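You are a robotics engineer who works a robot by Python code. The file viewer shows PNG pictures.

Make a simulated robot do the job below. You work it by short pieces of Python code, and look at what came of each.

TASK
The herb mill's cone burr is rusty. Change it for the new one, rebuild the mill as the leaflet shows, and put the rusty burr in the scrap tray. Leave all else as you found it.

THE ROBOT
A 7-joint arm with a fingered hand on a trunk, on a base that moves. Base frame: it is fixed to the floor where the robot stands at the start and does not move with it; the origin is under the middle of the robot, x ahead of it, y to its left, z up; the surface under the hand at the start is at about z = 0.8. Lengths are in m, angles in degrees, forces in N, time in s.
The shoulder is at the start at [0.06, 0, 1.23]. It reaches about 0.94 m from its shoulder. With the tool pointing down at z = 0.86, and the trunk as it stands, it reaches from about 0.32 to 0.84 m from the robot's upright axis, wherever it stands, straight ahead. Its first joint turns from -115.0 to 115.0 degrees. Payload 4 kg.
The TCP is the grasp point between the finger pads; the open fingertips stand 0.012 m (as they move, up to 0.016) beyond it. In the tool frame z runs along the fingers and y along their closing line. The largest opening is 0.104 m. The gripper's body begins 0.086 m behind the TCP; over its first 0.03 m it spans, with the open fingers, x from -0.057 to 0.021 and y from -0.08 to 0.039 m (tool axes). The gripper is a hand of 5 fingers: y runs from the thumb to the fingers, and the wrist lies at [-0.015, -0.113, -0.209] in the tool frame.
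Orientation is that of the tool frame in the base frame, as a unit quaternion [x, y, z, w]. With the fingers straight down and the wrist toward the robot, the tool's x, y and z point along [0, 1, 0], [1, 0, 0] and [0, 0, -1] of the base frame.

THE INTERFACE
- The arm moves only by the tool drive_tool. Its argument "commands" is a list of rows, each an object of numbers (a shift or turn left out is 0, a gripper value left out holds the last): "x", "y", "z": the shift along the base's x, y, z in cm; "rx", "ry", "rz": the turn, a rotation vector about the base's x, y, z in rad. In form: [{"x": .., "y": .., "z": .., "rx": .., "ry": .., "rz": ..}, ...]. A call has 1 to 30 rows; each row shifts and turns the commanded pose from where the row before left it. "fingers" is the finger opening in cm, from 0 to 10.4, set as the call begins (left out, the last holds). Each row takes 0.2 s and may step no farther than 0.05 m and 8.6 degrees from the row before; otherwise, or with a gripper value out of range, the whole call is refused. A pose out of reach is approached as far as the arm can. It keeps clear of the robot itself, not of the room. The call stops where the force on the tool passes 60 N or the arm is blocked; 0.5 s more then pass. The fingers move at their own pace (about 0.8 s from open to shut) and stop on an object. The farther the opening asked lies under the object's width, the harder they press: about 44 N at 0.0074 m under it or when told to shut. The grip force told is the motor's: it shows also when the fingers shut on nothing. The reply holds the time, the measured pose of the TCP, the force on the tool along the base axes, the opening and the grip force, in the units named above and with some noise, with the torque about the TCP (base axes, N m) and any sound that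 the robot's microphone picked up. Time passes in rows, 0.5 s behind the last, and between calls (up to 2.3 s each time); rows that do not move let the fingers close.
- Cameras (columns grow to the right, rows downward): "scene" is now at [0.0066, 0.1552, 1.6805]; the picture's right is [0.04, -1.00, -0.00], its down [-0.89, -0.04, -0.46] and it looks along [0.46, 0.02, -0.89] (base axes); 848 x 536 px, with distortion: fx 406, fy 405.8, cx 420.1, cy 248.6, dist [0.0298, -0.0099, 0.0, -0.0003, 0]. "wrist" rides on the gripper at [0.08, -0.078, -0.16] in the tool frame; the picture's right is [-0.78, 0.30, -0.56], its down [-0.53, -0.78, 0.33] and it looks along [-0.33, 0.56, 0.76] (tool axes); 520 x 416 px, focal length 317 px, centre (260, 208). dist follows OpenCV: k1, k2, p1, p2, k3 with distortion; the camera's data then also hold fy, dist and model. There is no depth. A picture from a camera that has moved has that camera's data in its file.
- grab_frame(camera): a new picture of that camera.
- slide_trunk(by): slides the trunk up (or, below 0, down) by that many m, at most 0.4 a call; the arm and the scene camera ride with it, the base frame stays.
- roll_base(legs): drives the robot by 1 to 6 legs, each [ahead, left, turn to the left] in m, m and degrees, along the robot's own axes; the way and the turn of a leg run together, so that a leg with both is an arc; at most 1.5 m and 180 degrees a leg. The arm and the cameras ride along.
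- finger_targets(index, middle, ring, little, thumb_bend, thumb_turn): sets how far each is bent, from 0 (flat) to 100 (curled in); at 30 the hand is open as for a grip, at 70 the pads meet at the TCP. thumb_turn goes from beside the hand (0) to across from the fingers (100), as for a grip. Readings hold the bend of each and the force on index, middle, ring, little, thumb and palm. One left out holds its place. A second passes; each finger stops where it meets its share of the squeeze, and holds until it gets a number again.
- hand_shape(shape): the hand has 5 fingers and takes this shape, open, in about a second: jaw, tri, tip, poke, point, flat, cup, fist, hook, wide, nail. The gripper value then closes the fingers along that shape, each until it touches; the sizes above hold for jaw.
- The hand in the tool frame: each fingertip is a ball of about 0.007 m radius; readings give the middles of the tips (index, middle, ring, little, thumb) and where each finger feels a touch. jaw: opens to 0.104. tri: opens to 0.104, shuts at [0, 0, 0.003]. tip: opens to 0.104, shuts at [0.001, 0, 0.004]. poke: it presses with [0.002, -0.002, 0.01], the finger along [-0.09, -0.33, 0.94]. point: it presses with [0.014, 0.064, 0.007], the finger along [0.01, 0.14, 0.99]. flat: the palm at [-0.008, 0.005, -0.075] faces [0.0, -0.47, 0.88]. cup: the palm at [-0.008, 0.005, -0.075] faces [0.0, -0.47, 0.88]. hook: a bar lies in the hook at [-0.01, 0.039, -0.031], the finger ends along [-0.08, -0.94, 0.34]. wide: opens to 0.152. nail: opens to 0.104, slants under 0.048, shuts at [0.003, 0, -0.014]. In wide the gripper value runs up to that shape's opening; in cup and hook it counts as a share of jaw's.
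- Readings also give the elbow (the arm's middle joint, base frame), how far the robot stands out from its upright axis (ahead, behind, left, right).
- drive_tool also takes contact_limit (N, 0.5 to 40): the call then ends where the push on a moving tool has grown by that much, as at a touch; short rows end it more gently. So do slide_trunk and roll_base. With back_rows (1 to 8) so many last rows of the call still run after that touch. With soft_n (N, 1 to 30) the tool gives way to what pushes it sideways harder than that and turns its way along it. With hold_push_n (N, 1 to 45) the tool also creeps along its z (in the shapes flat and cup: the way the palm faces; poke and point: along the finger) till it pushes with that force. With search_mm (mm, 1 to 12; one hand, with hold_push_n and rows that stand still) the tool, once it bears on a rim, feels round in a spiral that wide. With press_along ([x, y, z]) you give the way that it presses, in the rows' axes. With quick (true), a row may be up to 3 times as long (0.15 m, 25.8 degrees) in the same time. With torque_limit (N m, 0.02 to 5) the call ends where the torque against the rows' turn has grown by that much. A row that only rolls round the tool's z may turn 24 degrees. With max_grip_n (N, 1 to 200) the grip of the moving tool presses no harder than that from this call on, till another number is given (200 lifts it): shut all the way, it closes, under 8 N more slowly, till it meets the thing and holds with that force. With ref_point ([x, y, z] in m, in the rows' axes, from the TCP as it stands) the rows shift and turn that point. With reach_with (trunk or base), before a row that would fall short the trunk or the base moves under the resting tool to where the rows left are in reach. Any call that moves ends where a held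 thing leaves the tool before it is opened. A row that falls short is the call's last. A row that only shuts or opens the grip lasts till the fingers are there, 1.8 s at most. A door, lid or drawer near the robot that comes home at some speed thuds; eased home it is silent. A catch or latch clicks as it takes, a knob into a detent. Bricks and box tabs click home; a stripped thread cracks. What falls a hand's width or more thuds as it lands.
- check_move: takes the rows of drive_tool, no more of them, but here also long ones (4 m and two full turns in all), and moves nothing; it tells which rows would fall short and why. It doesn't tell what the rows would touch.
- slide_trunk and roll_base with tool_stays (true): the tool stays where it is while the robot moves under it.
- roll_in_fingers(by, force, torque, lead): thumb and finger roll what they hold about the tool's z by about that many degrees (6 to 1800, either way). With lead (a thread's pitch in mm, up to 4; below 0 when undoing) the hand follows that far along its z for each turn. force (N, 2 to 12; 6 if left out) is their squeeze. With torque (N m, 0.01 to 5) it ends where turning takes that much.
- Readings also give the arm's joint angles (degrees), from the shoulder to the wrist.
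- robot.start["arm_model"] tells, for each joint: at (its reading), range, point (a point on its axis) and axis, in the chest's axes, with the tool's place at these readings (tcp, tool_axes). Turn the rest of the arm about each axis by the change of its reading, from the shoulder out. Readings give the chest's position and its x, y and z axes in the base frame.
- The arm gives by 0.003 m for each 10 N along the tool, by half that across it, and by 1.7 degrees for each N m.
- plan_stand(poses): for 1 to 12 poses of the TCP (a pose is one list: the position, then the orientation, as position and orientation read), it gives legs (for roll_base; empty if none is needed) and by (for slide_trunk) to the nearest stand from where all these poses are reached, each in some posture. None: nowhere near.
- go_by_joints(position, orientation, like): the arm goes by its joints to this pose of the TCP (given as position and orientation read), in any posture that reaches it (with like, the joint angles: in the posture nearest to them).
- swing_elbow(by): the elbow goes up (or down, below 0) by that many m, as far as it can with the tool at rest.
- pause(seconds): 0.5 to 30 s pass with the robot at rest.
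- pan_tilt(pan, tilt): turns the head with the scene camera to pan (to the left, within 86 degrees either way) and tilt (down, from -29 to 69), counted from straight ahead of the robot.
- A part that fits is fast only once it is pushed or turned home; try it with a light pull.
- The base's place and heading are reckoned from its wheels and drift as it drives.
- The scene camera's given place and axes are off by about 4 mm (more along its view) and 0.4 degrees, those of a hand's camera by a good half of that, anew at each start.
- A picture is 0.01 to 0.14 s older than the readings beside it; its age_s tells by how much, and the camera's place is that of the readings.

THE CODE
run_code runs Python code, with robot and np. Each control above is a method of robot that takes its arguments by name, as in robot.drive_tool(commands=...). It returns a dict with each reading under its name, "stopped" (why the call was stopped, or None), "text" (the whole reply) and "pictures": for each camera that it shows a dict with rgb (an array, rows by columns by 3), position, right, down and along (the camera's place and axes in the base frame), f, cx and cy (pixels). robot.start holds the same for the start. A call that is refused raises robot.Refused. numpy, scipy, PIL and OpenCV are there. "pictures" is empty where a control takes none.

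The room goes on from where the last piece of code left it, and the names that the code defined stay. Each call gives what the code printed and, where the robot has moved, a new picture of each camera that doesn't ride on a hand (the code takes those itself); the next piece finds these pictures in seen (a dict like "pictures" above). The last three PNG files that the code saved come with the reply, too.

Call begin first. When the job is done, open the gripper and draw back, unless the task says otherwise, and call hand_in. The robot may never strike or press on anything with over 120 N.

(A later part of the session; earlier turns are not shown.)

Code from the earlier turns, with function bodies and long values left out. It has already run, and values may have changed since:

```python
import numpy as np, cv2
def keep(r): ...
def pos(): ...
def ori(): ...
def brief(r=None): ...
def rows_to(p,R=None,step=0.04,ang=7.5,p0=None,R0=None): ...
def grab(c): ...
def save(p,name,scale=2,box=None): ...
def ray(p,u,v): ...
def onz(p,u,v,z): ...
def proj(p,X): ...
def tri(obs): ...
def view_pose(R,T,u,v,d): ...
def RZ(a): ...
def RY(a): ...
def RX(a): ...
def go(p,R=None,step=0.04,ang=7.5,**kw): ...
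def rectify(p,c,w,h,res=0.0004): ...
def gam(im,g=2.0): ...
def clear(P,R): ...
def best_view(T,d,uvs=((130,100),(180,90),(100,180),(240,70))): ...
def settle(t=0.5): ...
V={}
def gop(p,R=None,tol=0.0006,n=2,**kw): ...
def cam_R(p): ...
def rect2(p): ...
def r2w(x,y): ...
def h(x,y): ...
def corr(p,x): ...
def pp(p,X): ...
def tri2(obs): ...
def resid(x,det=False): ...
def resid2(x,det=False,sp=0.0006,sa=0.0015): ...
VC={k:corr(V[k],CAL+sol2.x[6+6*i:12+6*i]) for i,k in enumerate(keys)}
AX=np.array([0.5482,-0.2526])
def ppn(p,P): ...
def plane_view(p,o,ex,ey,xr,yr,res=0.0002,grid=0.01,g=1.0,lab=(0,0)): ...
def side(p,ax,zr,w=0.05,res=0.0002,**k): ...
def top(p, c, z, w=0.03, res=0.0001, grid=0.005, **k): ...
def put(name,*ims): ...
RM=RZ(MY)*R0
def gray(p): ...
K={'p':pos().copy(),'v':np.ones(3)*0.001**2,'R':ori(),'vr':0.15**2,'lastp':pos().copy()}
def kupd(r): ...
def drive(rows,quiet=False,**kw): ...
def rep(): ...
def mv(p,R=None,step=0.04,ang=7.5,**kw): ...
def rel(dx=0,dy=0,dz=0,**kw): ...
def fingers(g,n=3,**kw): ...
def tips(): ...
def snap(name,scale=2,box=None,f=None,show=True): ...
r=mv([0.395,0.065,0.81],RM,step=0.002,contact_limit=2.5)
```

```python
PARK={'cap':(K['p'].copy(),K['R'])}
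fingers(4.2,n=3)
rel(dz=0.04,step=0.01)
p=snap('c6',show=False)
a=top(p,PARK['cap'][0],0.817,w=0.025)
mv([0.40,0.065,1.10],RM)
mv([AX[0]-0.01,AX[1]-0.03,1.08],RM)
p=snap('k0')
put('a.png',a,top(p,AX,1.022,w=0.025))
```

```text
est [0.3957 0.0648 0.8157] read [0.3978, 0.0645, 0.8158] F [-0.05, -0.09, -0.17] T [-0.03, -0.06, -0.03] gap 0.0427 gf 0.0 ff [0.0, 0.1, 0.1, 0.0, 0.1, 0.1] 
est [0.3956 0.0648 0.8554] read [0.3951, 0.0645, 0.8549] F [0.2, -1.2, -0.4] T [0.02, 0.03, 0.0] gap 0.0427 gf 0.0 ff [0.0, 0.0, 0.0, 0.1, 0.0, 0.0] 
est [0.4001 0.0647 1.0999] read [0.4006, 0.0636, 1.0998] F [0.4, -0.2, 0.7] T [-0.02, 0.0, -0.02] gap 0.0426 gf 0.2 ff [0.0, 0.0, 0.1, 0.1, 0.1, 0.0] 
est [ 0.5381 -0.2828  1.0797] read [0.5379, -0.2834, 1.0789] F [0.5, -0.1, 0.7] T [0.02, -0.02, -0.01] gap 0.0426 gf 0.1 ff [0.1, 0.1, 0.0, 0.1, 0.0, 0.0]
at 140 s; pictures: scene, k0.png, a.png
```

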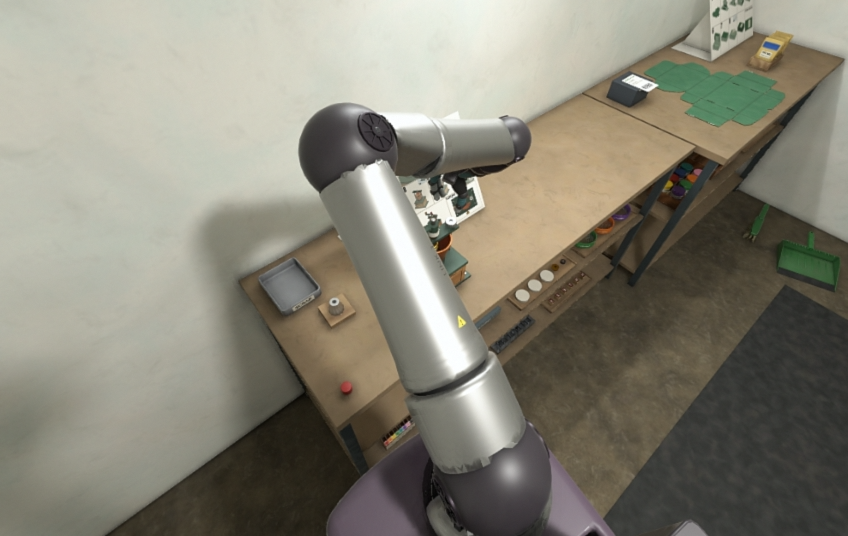

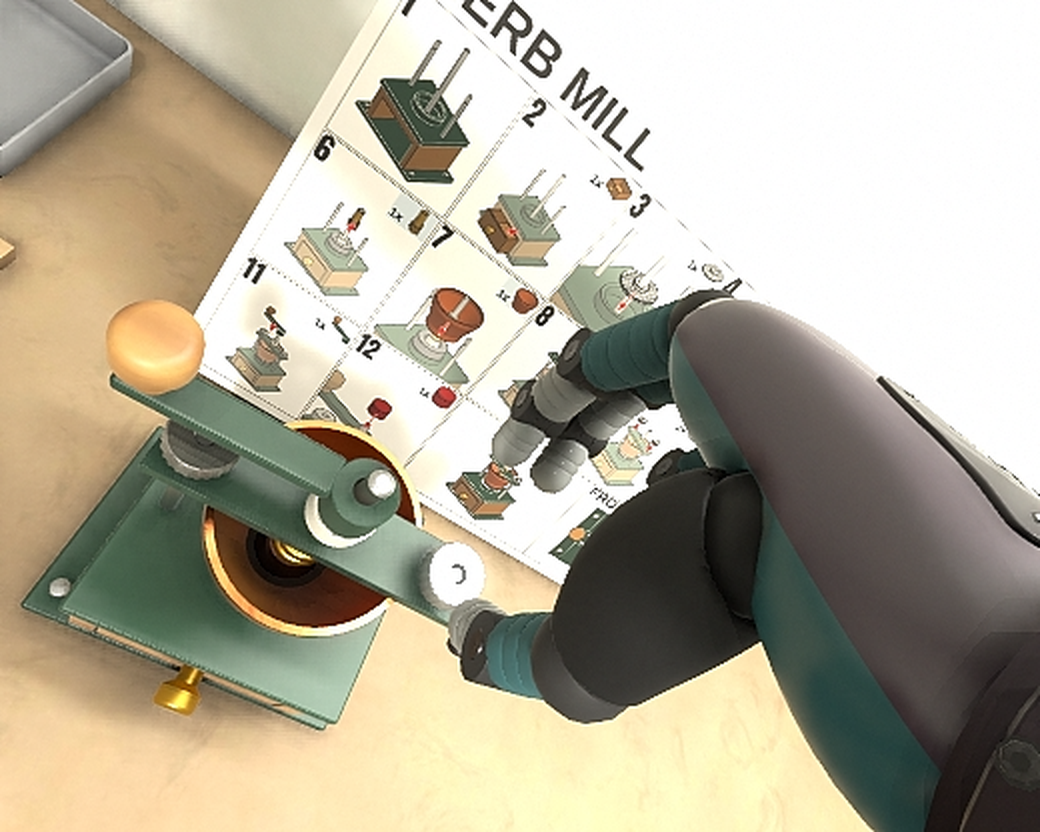

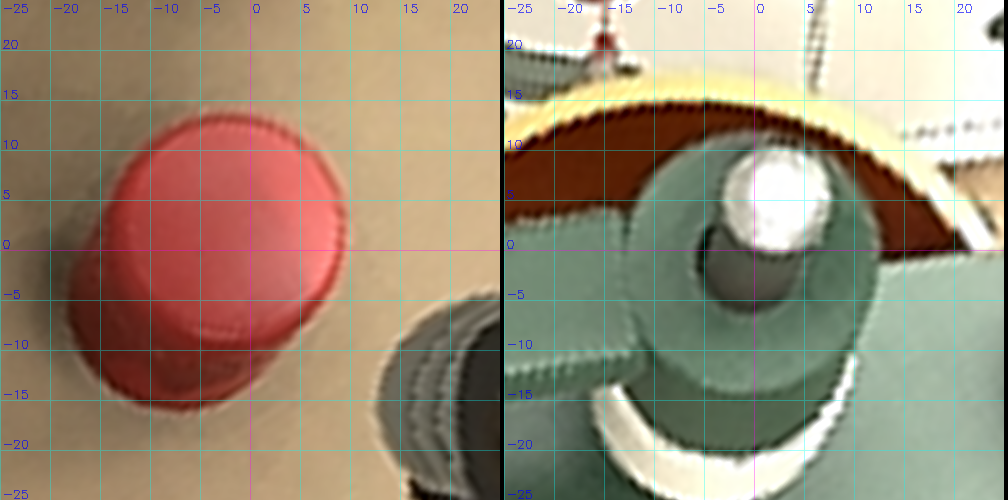

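```python
mv([AX[0],AX[1],1.06],RM)
mv([AX[0],AX[1],1.016],RM,step=0.005,contact_limit=4)
r=fingers(0,n=6,max_grip_n=14); print(r['touch'],r['fingertips'])
p=snap('k1',3,(70,130,360,380))
GR={'crank':(K['p'].copy(),K['R'])}
r=rel(dz=0.008,step=0.001,contact_limit=6); print(r['touch'])
p=snap('k2',3,(70,130,360,380))
```

```text
est [ 0.5481 -0.2527  1.0602] read [0.5478, -0.2529, 1.0609] F [-0.5, 0.3, 0.9] T [0.0, -0.02, 0.01] gap 0.0426 gf 0.2 ff [0.1, 0.0, 0.0, 0.0, 0.0, 0.0] 
est [ 0.5482 -0.2525  1.0162] read [0.5483, -0.252, 1.0168] F [0.5, 0.2, -0.1] T [-0.04, -0.05, -0.03] gap 0.0426 gf 0.1 ff [0.0, 0.0, 0.0, 0.1, 0.0, 0.0] 
est [ 0.5482 -0.2525  1.016 ] read [0.5481, -0.2524, 1.0155] F [0.11, -0.82, -0.04] T [-0.03, 0.0, -0.01] gap 0.0175 gf 13.8 ff [6.9, 6.5, 0.0, 0.1, 12.1, 0.0] 
[[0.008, 0.0109, 0.0037], [-0.0067, 0.0101, 0.0048], None, None, [0.0008, -0.0131, 0.0029]] [[0.0081, 0.0154, 0.0033], [-0.0092, 0.0129, 0.0039], [-0.0242, -0.0067, -0.0636], [-0.0367, -0.0063, -0.0704], [0.0002, -0.0172, 0.0032]]
est [ 0.5482 -0.2525  1.0239] read [0.5484, -0.2529, 1.0234] F [0.0, -1.6, -1.8] T [0.0, -0.02, -0.03] gap 0.0182 gf 14.3 ff [7.7, 5.8, 0.1, 0.0, 12.6, 0.1] 
[[0.0074, 0.0111, 0.0043], [-0.0049, 0.01, 0.0046], None, None, [0.0007, -0.0144, 0.0033]]
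at 148 s; pictures: scene, k1.png, k2.png
```

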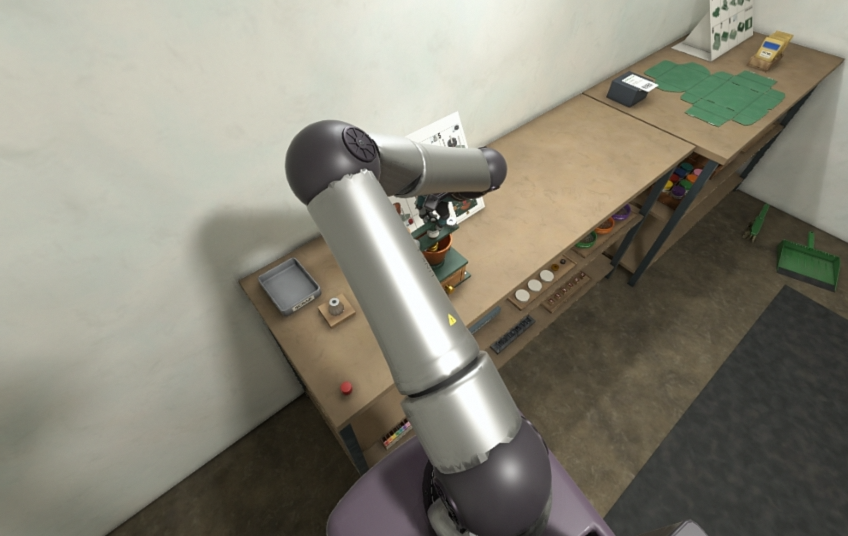

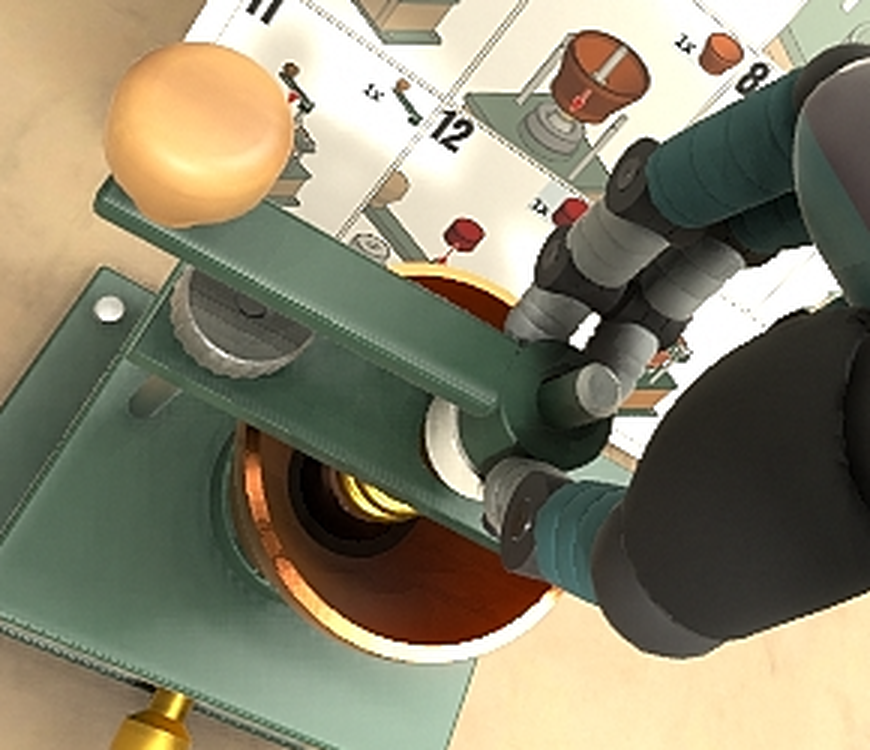

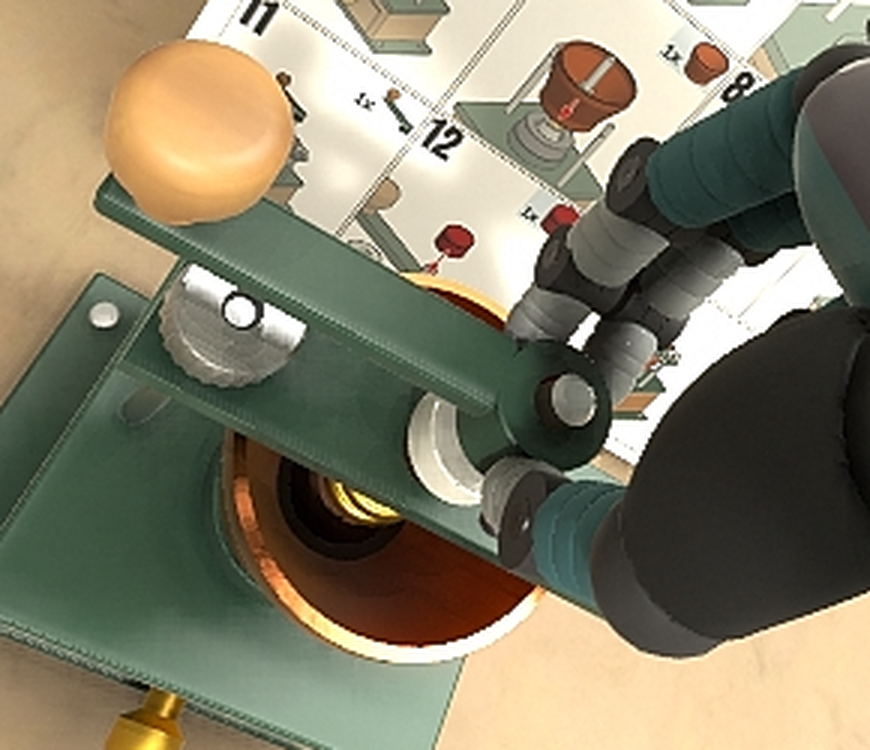

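```python
r=rel(dz=0.006,step=0.002,contact_limit=6)
p=snap('k3',show=False)
r=rel(dz=0.019,step=0.002,contact_limit=6)
p=snap('k4',show=False)
r=rel(dz=0.03,step=0.005,contact_limit=6); print(r['touch'])
p=snap('k5',show=False)
def crop(k,box=(70,130,360,380),s=2.2): 
    return cv2.resize(V[k]['rgb'][box[1]:box[3],box[0]:box[2]],None,fx=s,fy=s,interpolation=cv2.INTER_CUBIC)
put('a.png',crop('k3'),crop('k4')); put('b.png',crop('k5'))
```

```text
est [ 0.5483 -0.2526  1.0298] read [0.5486, -0.2533, 1.0291] F [0.6, -2.2, -2.1] T [-0.02, -0.01, -0.02] gap 0.0182 gf 13.8 ff [7.8, 6.4, 0.0, 0.0, 12.3, 0.0] 
est [ 0.5484 -0.2525  1.0488] read [0.5491, -0.2514, 1.0484] F [-0.3, -0.1, -1.3] T [-0.03, 0.02, 0.03] gap 0.0178 gf 14.4 ff [8.0, 5.7, 0.0, 0.0, 11.4, 0.0] 
est [ 0.5486 -0.2524  1.0786] read [0.5499, -0.252, 1.0773] F [0.4, -0.6, -0.8] T [-0.03, -0.01, 0.02] gap 0.0178 gf 14.5 ff [7.8, 6.2, 0.0, 0.0, 11.7, 0.0] 
[[0.008, 0.0113, 0.0034], [-0.0052, 0.0101, 0.0062], None, None, [0.0009, -0.0132, 0.0031]]
at 156 s; pictures: scene, a.png, b.png
```

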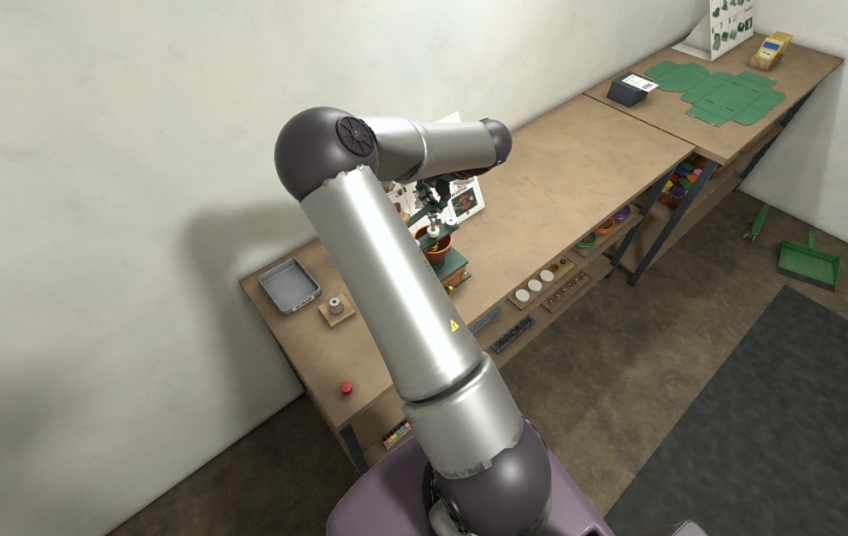

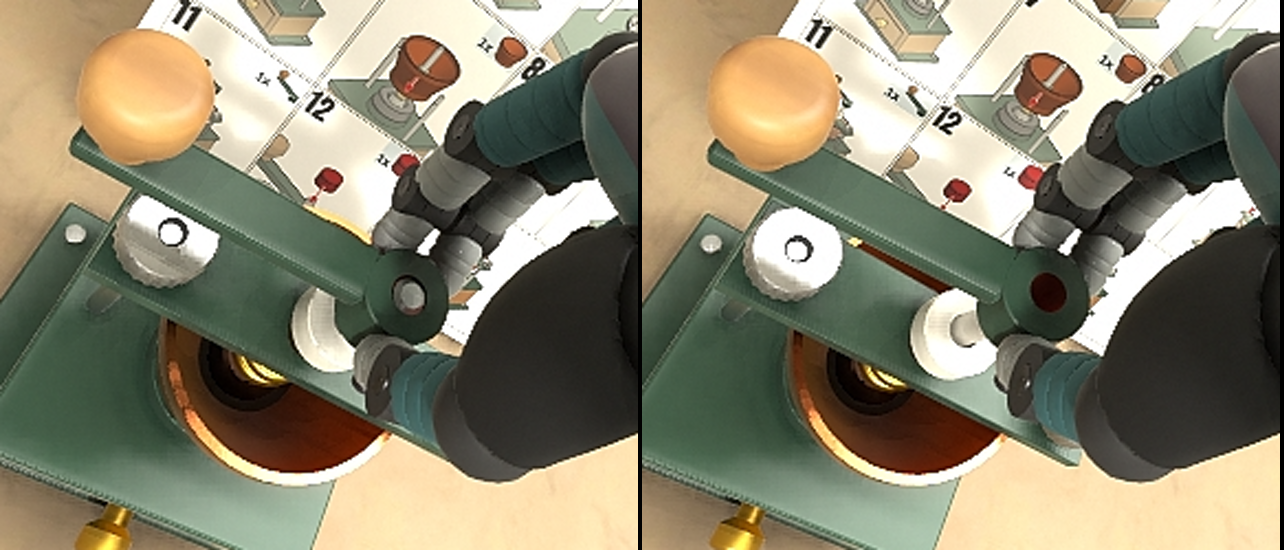

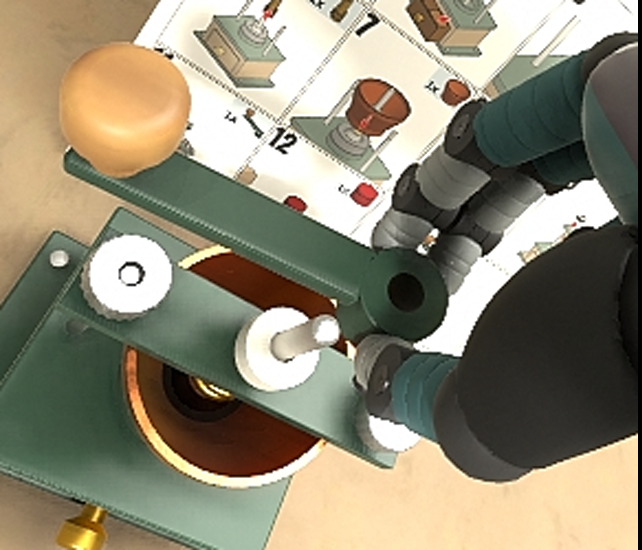

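```python
rel(dz=0.02)
mv([0.475,-0.53,1.08],RM)
mv([0.475,-0.53,0.845],RM)
p=snap('k6',show=False)
r=mv([0.475,-0.53,0.81],RM,step=0.002,contact_limit=2.5)
print(r['touch'],r['joint angles'])
p=snap('k7',show=False)
put('a.png',crop('k6'),crop('k7'))
```

```text
est [ 0.5486 -0.2523  1.0986] read [0.5484, -0.2517, 1.0989] F [0.1, -0.2, -1.1] T [-0.06, -0.03, -0.03] gap 0.0178 gf 13.6 ff [7.8, 6.2, 0.0, 0.0, 11.6, 0.1] 
est [ 0.4749 -0.5301  1.0801] read [0.4743, -0.5303, 1.0807] F [-0.1, 0.7, -0.5] T [-0.03, -0.04, 0.0] gap 0.0179 gf 14.6 ff [8.8, 5.5, 0.1, 0.0, 12.3, 0.0] 
est [ 0.475  -0.5297  0.8453] read [0.475, -0.5284, 0.8464] F [-0.3, -0.2, -0.7] T [-0.06, -0.03, -0.01] gap 0.0179 gf 14.4 ff [8.8, 5.5, 0.0, 0.0, 12.3, 0.0] 
est [ 0.475  -0.5299  0.8175] read [0.4761, -0.5301, 0.8175] F [0.0, -0.5, 0.5] T [-0.08, 0.0, 0.0] gap 0.0184 gf 14.2 ff [9.0, 5.2, 0.0, 0.0, 12.6, 0.2] STOP stopped in row 17: the force on the tool changed by as much as was asked; the commanded pose now lies on the row's line, as far along as the tool got
[[0.0081, 0.0105, 0.0029], [-0.005, 0.0097, 0.0064], None, None, [0.0007, -0.0128, 0.0036]] [48.0, 96.6, -49.2, 34.3, -80.6, -65.4, 76.7]
at 165 s; pictures: scene, a.png
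```

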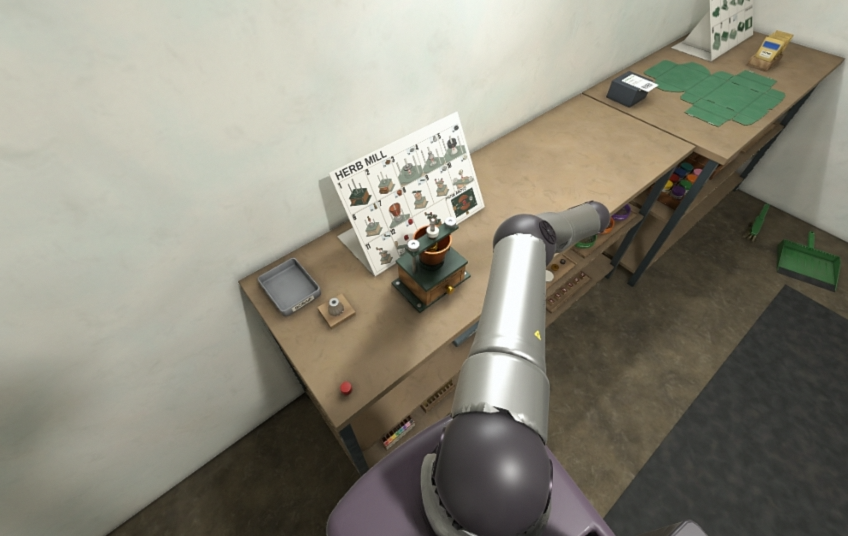

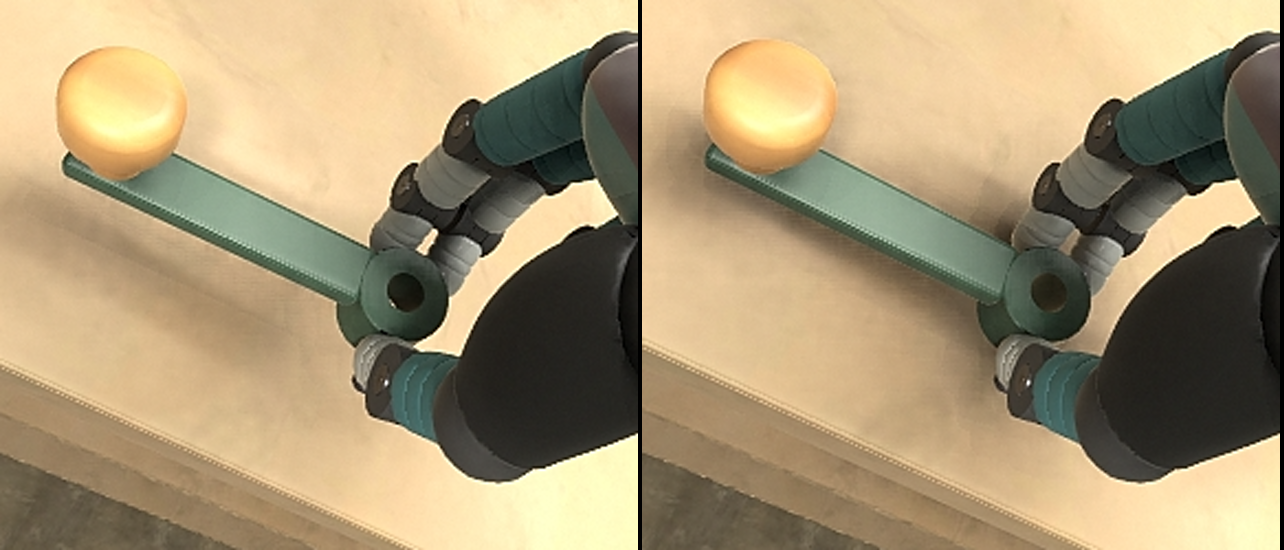

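```python
PARK['crank']=(K['p'].copy(),K['R'])
fingers(4.4,n=4)
p=snap('k8',show=False)
rel(dz=0.05,step=0.01)
p=snap('k9',show=False)
put('a.png',crop('k8'),crop('k9'))
mv([0.475,-0.50,1.08],RM)
mv([AX[0],AX[1],1.07],RM)
mv([AX[0],AX[1],1.0005],RM,step=0.005,contact_limit=4)
p=snap('r0',show=False)
put('b.png',crop('r0'),top(p,AX,1.000,w=0.025))
```

```text
est [ 0.475  -0.5299  0.8172] read [0.4751, -0.5299, 0.8169] F [-0.01, -0.14, 0.18] T [-0.01, 0.0, -0.01] gap 0.0442 gf 0.2 ff [0.1, 0.0, 0.0, 0.0, 0.0, 0.0] 
est [ 0.4747 -0.5302  0.8672] read [0.4735, -0.5311, 0.8673] F [-0.5, -0.2, -0.4] T [0.0, 0.03, 0.01] gap 0.0442 gf 0.0 ff [0.0, 0.0, 0.1, 0.0, 0.0, 0.0] 
est [ 0.4751 -0.5005  1.0799] read [0.4756, -0.5026, 1.0796] F [0.3, -0.5, -0.7] T [-0.02, 0.01, 0.01] gap 0.0442 gf 0.2 ff [0.0, 0.1, 0.0, 0.1, 0.1, 0.1] 
est [ 0.5484 -0.2522  1.07  ] read [0.5492, -0.2508, 1.07] F [-0.8, 0.5, 0.3] T [0.01, -0.01, 0.01] gap 0.0442 gf 0.0 ff [0.0, 0.0, 0.0, 0.0, 0.1, 0.0] 
est [ 0.5483 -0.2527  1.0005] read [0.5486, -0.253, 1.0007] F [0.7, -0.5, 0.5] T [-0.03, 0.02, -0.02] gap 0.0442 gf 0.0 ff [0.1, 0.1, 0.0, 0.1, 0.1, 0.1]
at 178 s; pictures: scene, a.png, b.png
```

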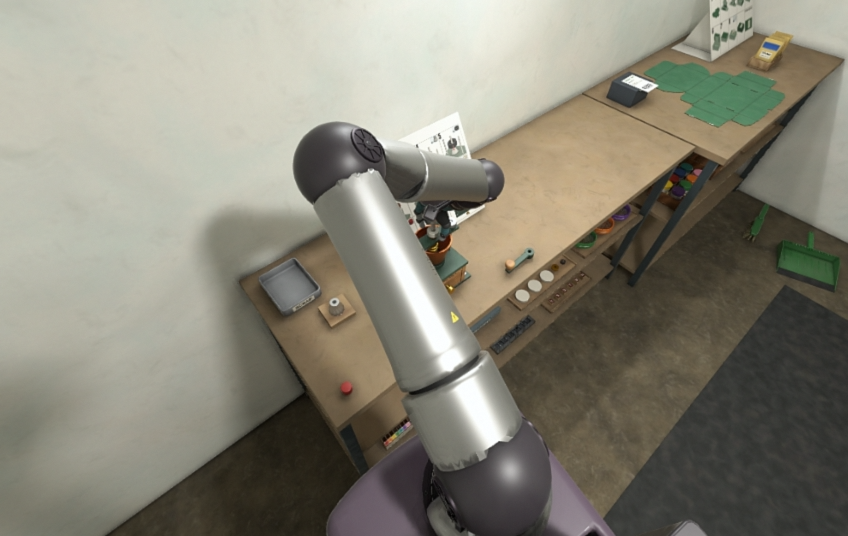

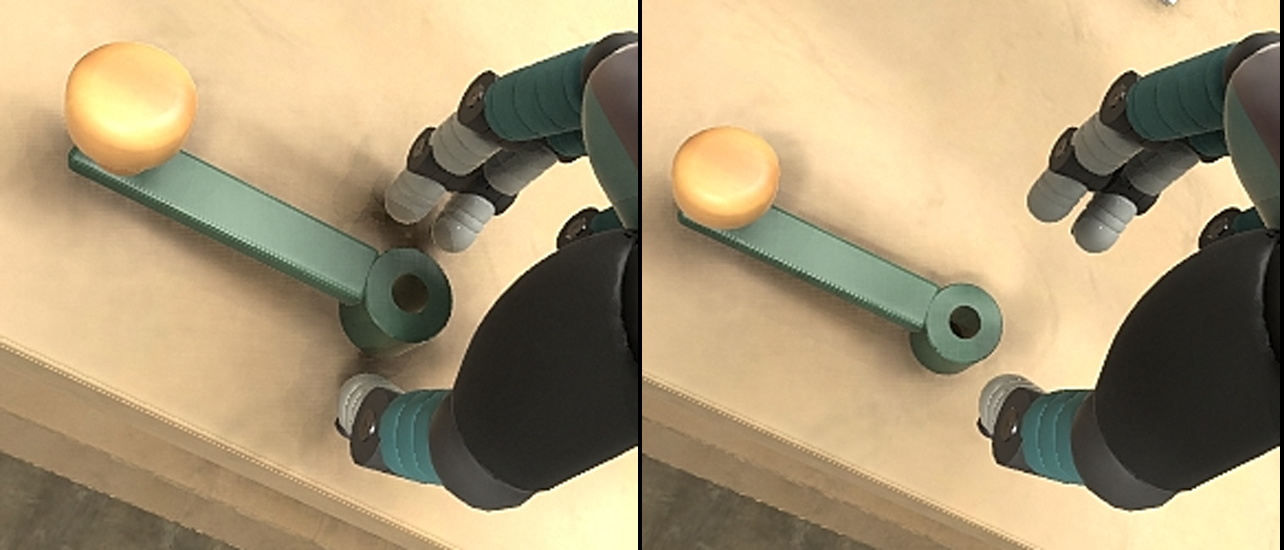

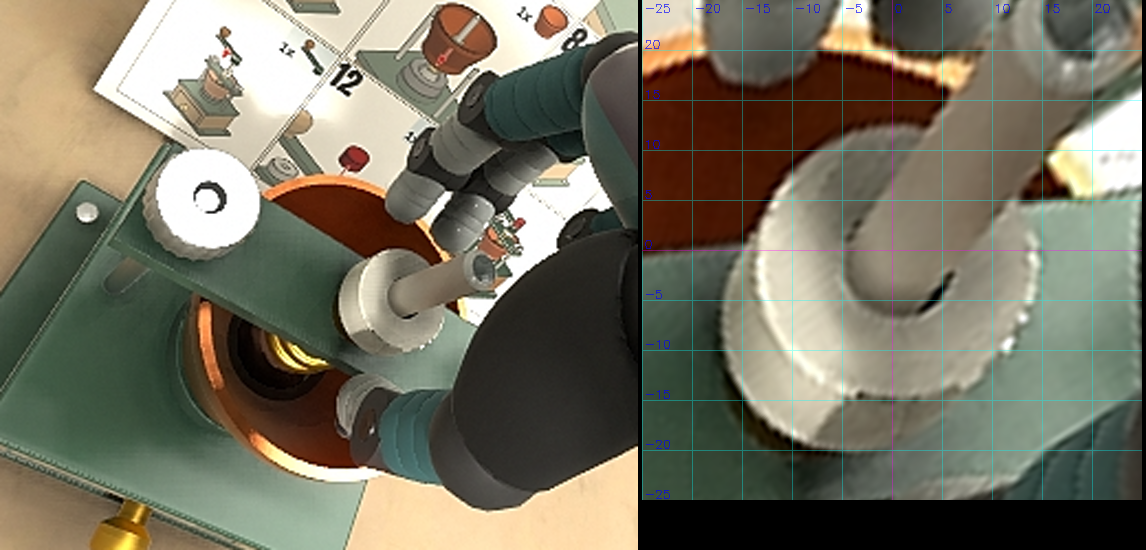

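```python
mv([AX[0],AX[1],0.9995],RM)
r=fingers(0,n=6,max_grip_n=10); print(r['touch'],r['fingertips'])
GR['ring']=(K['p'].copy(),K['R'])
p=snap('r1',show=False)
r=rel(dz=0.034,step=0.002,contact_limit=6); print(r['touch'])
p=snap('r2',show=False)
if not r['stopped']:
    r=rel(dz=0.035,step=0.003,contact_limit=6)
p=snap('r3',show=False)
B=(150,170,340,350)
put('a.png',crop('r1',B),crop('r2',B),crop('r3',B))
```

```text
est [ 0.5481 -0.2525  0.9997] read [0.5476, -0.2522, 1.0003] F [0.5, 0.4, -0.1] T [0.0, 0.04, 0.01] gap 0.0442 gf 0.0 ff [0.1, 0.0, 0.0, 0.1, 0.0, 0.0] 
est [ 0.5481 -0.2525  0.9997] read [0.5477, -0.2519, 1.0002] F [0.33, 0.12, 0.08] T [0.0, 0.02, -0.01] gap 0.0201 gf 10.0 ff [4.6, 4.5, 0.0, 0.0, 8.7, 0.0] 
[[0.0071, 0.0111, 0.004], [-0.007, 0.0097, 0.0043], None, None, [0.0002, -0.015, 0.0025]] [[0.009, 0.0144, 0.0042], [-0.0091, 0.0148, 0.0042], [-0.0255, -0.0043, -0.065], [-0.0374, -0.0064, -0.0699], [0.0003, -0.0208, 0.0027]]
est [ 0.548  -0.2524  1.0335] read [0.5476, -0.2515, 1.0328] F [0.2, -0.2, -0.5] T [-0.01, 0.04, -0.01] gap 0.018 gf 10.0 ff [4.4, 4.8, 0.1, 0.0, 9.1, 0.1] 
[[0.007, 0.011, 0.0035], [-0.0068, 0.0108, 0.0045], None, None, [0.0002, -0.0136, 0.0027]]
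est [ 0.5481 -0.2521  1.0685] read [0.5485, -0.2508, 1.0684] F [0.5, 0.2, -1.0] T [-0.01, 0.01, 0.0] gap 0.0185 gf 9.6 ff [4.8, 5.0, 0.1, 0.0, 9.6, 0.0]
at 190 s; pictures: scene, a.png
```

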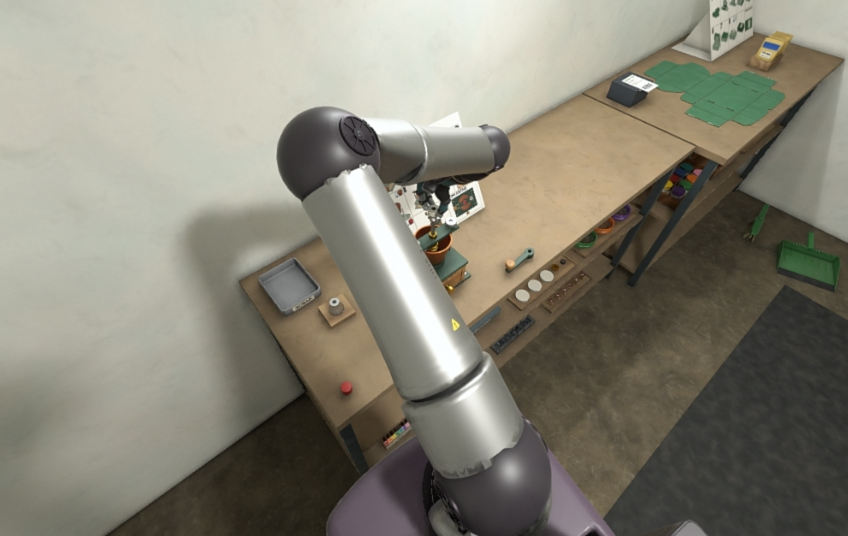

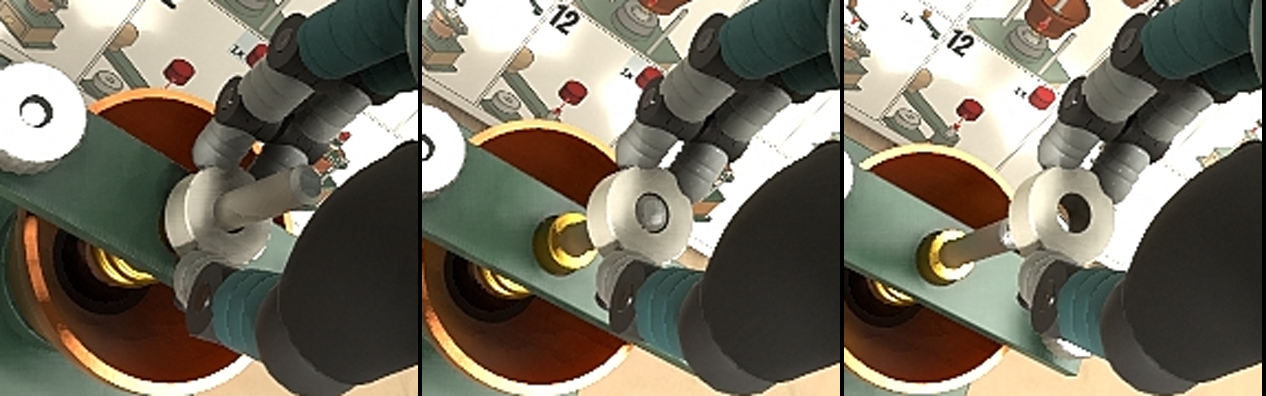

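```python
def park(name,xy,zhi,zexp,R=None,openg=4.4,up=0.04,lim=2.5):
    R=R or K['R']
    mv([K['p'][0],K['p'][1],max(zhi,K['p'][2])],None,quiet=True)
    mv([xy[0],xy[1],K['p'][2]],R,quiet=True)
    mv([xy[0],xy[1],zexp+0.03],R,quiet=True)
    mv([xy[0],xy[1],zexp+0.012],R,quiet=True,step=0.01)
    r=mv([xy[0],xy[1],zexp-0.008],R,step=0.002,contact_limit=lim)
    if not r['stopped']: print('NO CONTACT'); return False
    PARK[name]=(K['p'].copy(),K['R'])
    snap(name+'_p0',show=False)
    fingers(openg,n=4,quiet=True)
    snap(name+'_p1',show=False)
    rel(dz=up,step=0.01)
    snap(name+'_p2',show=False)
    return True
park('ring',(0.402,0.005),1.08,0.813,RM)
put('a.png',crop('ring_p0',B),crop('ring_p1',B),crop('ring_p2',B))
NR=np.array([0.556,-0.3086]); NL=np.array([0.5405,-0.1964])
mv([0.41,0.0,1.08],RM,quiet=True)
mv([NR[0],NR[1],1.08],RM,quiet=True)
mv([NR[0],NR[1],1.02],RM,step=0.01,quiet=True)
p=snap('n0',show=False)
put('b.png',crop('n0'),top(p,NR,0.993,w=0.025))
```

```text
est [0.4019 0.0049 0.8127] read [0.4031, 0.0057, 0.8127] F [-0.4, -0.1, -0.5] T [0.02, -0.01, -0.04] gap 0.0207 gf 10.1 ff [4.6, 4.3, 0.0, 0.1, 8.7, 0.0] STOP stopped in row 10: the force on the tool changed by as much as was asked; the commanded pose now lies on the row's line, as far along as the tool got
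est [0.4021 0.0049 0.8526] read [0.4025, 0.0046, 0.853] F [0.6, -0.4, -0.1] T [0.0, 0.01, 0.01] gap 0.0449 gf 0.1 ff [0.0, 0.0, 0.0, 0.0, 0.0, 0.1]
at 210 s; pictures: scene, a.png, b.png
```

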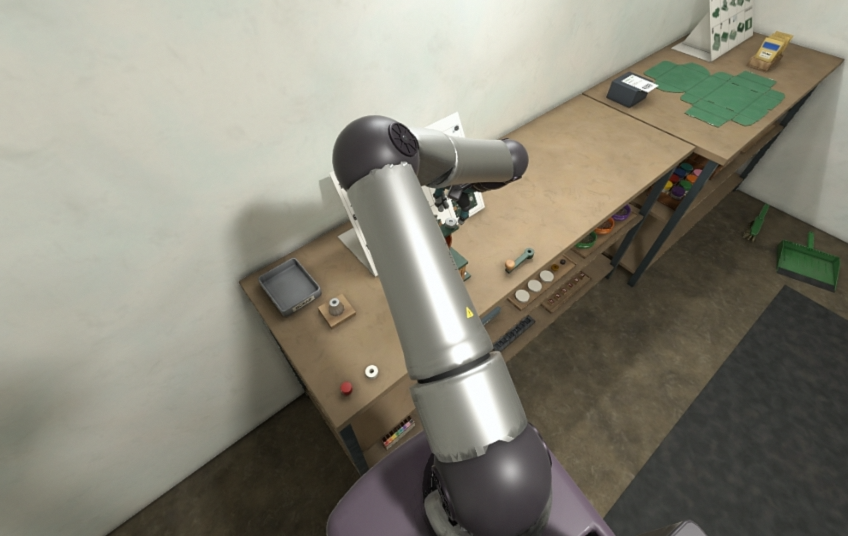

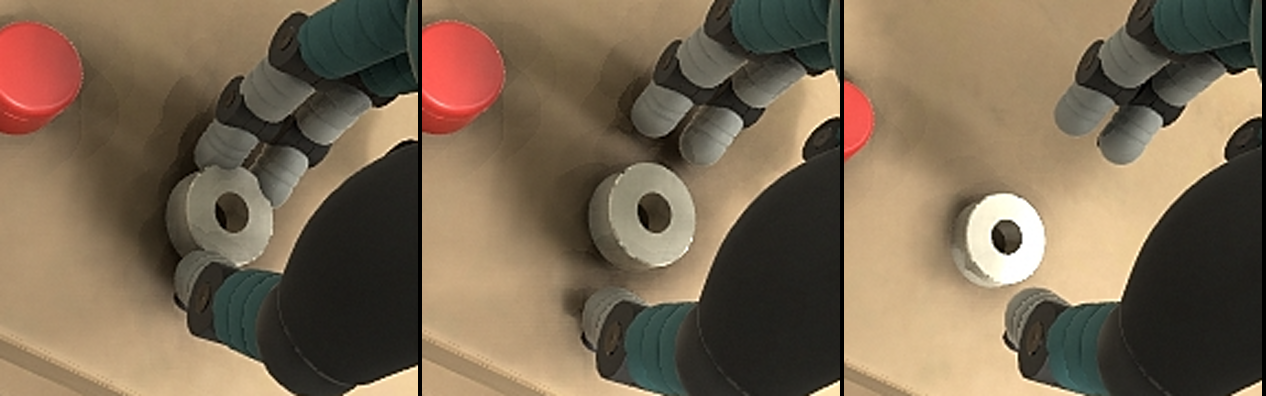

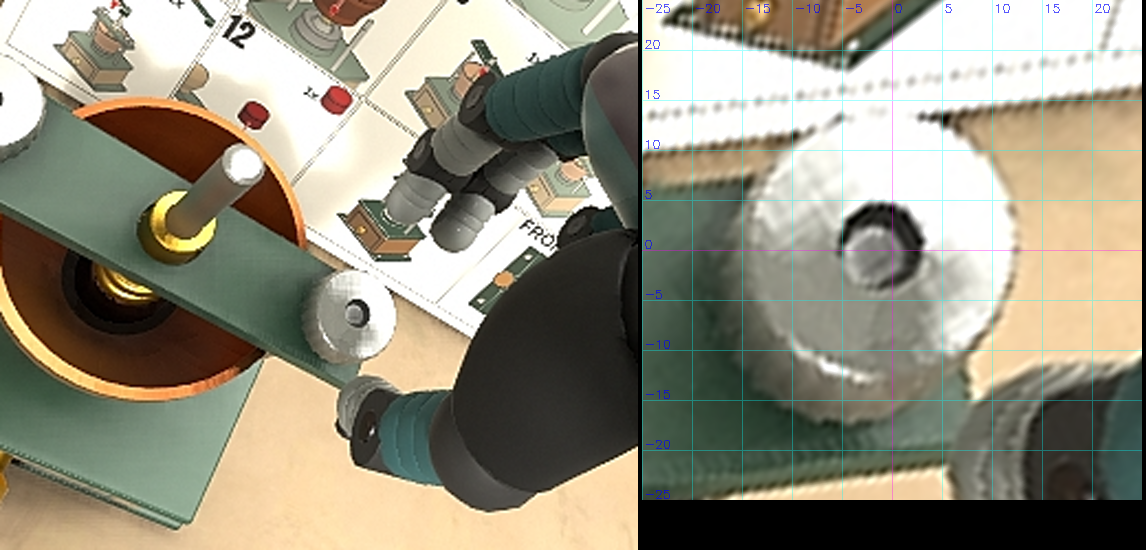

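```python
mv([NR[0],NR[1]+0.0004,0.9925],RM,step=0.003,contact_limit=3)
r=fingers(0,n=6,max_grip_n=14); print(r['touch'],r['fingertips'])
GR['nutR']=(K['p'].copy(),K['R'])
p=snap('n1',show=False)
for i in range(8):
    r=drive([dict(z=0.08),{},{},{}])
    F=r.get('mean force',r['force'])
    if F[2]<-7: break
print(r['touch'])
p=snap('n2',show=False)
put('a.png',crop('n1',B,3),crop('n2',B,3))
```

```text
est [ 0.5561 -0.3082  0.9924] read [0.5563, -0.3082, 0.9922] F [0.4, -0.1, 0.1] T [0.01, 0.01, -0.03] gap 0.0449 gf 0.1 ff [0.0, 0.0, 0.0, 0.0, 0.0, 0.1] 
est [ 0.5561 -0.3082  0.9924] read [0.5563, -0.3082, 0.9918] F [0.28, -0.29, 0.07] T [0.0, -0.03, -0.04] gap 0.0197 gf 9.3 ff [3.8, 5.4, 0.0, 0.0, 8.5, 0.0] 
[[0.0069, 0.0109, 0.0036], [-0.0056, 0.0114, 0.0038], None, None, [-0.0003, -0.0145, 0.0026]] [[0.0089, 0.0155, 0.0044], [-0.008, 0.016, 0.0042], [-0.0248, -0.0062, -0.0639], [-0.0362, -0.0074, -0.0694], [0.0005, -0.0186, 0.0029]]
est [ 0.5561 -0.3082  0.9932] read [0.5561, -0.3081, 0.992] F [-0.34, -0.47, -1.74] T [0.03, -0.01, 0.01] gap 0.0199 gf 14.4 ff [5.5, 5.2, 0.0, 0.1, 12.0, 0.0] 
est [ 0.5561 -0.3082  0.994 ] read [0.5562, -0.3079, 0.992] F [-1.44, 0.06, -2.88] T [-0.02, 0.04, 0.0] gap 0.0199 gf 14.7 ff [5.9, 5.5, 0.0, 0.1, 12.4, 0.0] 
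est [ 0.5561 -0.3082  0.9948] read [0.556, -0.3081, 0.9926] F [-0.53, 1.27, -4.75] T [-0.01, -0.04, -0.02] gap 0.0195 gf 13.5 ff [6.0, 6.0, 0.1, 0.0, 11.6, 0.1] 
est [ 0.5561 -0.3082  0.9956] read [0.5559, -0.309, 0.9931] F [1.84, 0.89, -7.86] T [-0.03, -0.02, -0.02] gap 0.0192 gf 14.2 ff [6.6, 7.0, 0.1, 0.0, 10.4, 0.0] 
[[0.0071, 0.0113, 0.0039], [-0.0057, 0.0119, 0.004], None, None, [0.0004, -0.0128, 0.0033]]
at 220 s; pictures: scene, a.png
```

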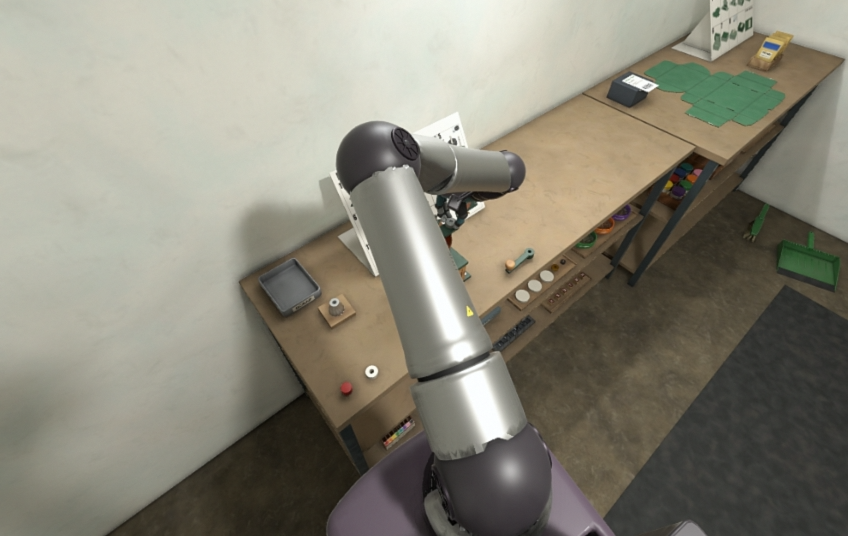

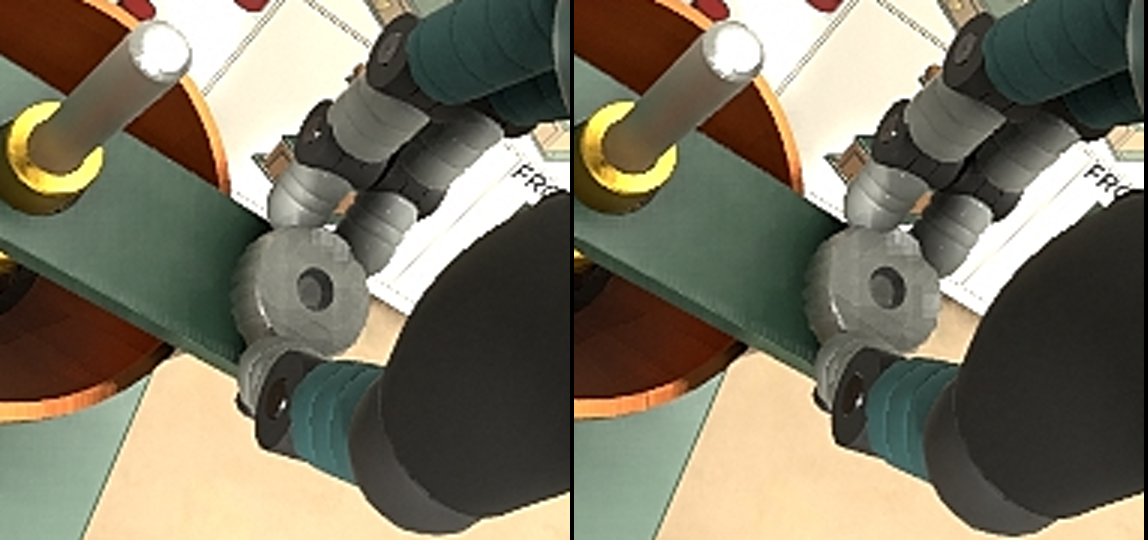

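```python
r=drive([dict(z=-0.22),{},{},{}])
for i in range(4):
    r=drive([dict(rz=np.radians(5))]*2+[{},{},{}],torque_limit=0.3)
    print(r['touch'],r['fingertips'][4],r['joint angles'])
    if r['stopped']: break
p=snap('n3',show=False)
put('a.png',crop('n2',B,3),crop('n3',B,3))
print(r['text'])
```

```text
est [ 0.5561 -0.3082  0.9934] read [0.5555, -0.3077, 0.9923] F [1.31, 0.67, -4.33] T [0.0, -0.03, -0.07] gap 0.0203 gf 14.0 ff [5.8, 8.1, 0.1, 0.0, 11.5, 0.0] 
est [ 0.5561 -0.3082  0.9934] read [0.5557, -0.3078, 0.9922] F [-0.02, 1.12, -2.76] T [-0.01, -0.07, -0.05] gap 0.0204 gf 13.6 ff [6.2, 7.9, 0.0, 0.1, 12.0, 0.1] 
[[0.0071, 0.011, 0.0038], [-0.006, 0.0117, 0.0041], None, None, [-0.0006, -0.0124, 0.0016]] [-0.0001, -0.0182, 0.0019] [12.2, 64.8, -50.5, 81.7, -85.2, -67.4, 68.9]
est [ 0.5561 -0.3082  0.9934] read [0.5555, -0.3078, 0.9919] F [1.4, 1.63, -1.56] T [0.02, -0.01, -0.06] gap 0.0208 gf 13.3 ff [6.7, 8.4, 0.0, 0.0, 11.8, 0.0] 
[[0.0067, 0.012, 0.004], [-0.006, 0.0114, 0.004], None, None, [-0.001, -0.0125, 0.0016]] [-0.0001, -0.0182, 0.0019] [14.3, 66.6, -50.7, 76.8, -88.1, -73.9, 64.2]
est [ 0.5561 -0.3082  0.9934] read [0.5555, -0.3078, 0.9922] F [1.13, 2.51, -2.8] T [0.01, 0.0, -0.06] gap 0.0208 gf 14.0 ff [6.8, 8.4, 0.0, 0.0, 11.2, 0.0] 
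[[0.0064, 0.0121, 0.0045], [-0.0059, 0.012, 0.004], None, None, [-0.0013, -0.013, 0.0021]] [-0.0001, -0.0182, 0.0019] [16.7, 68.4, -50.2, 71.4, -91.7, -79.6, 59.6]
est [ 0.5561 -0.3082  0.9934] read [0.5556, -0.3079, 0.9923] F [0.35, 2.23, -3.14] T [0.01, -0.03, -0.05] gap 0.0208 gf 14.1 ff [6.8, 8.2, 0.0, 0.1, 11.3, 0.0] 
[[0.0076, 0.0116, 0.0042], [-0.0059, 0.0121, 0.0035], None, None, [-0.0012, -0.0131, 0.002]] [-0.0001, -0.0182, 0.0019] [18.8, 70.3, -49.7, 65.4, -95.3, -85.1, 55.2]
clock: 225.7
position: [0.5556, -0.3079, 0.9923]
orientation: [0.36, 0.933, 0.0, -0.003]
force: [-0.2, 2.1, -2.5]
mean force: [0.35, 2.23, -3.14]
torque: [0.01, -0.03, -0.05]
finger_gap: 0.0208
grasp_force: 14.1
shape: tri
bend: [63.0, 64.0, 100.0, 100.0, 61.0, 100.0]
finger forces: [6.8, 8.2, 0.0, 0.1, 11.3, 0.0]
fingertips: [[0.0082, 0.0165, 0.0037], [-0.0087, 0.0163, 0.0039], [-0.0248, -0.0037, -0.065], [-0.0368, -0.0051, -0.0701], [-0.0001, -0.0182, 0.0019]]
touch: [[0.0076, 0.0116, 0.0042], [-0.0059, 0.0121, 0.0035], -, -, [-0.0012, -0.0131, 0.002]]
joint angles: [18.8, 70.3, -49.7, 65.4, -95.3, -85.1, 55.2]
elbow: [0.3709, -0.1058, 1.3486]
joints allow a turn about the tool's z of: [100.0, -70.0]
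trunk travel left (down, up): [-0.81, 0.18]
robot x, y, heading: [0.0027, -0.0011, -0.2]
stands out: [0.618, 0.276, 0.276, 0.458]
chest position: [0.0032, -0.0006, 1.2296]
chest axes: [[1.0, 0.0001, -0.0022], [-0.0001, 1.0, 0.0003], [0.0022, -0.0003, 1.0]]
head pan, tilt: [-31.9, 49.9]
at 226 s; pictures: scene, a.png
```

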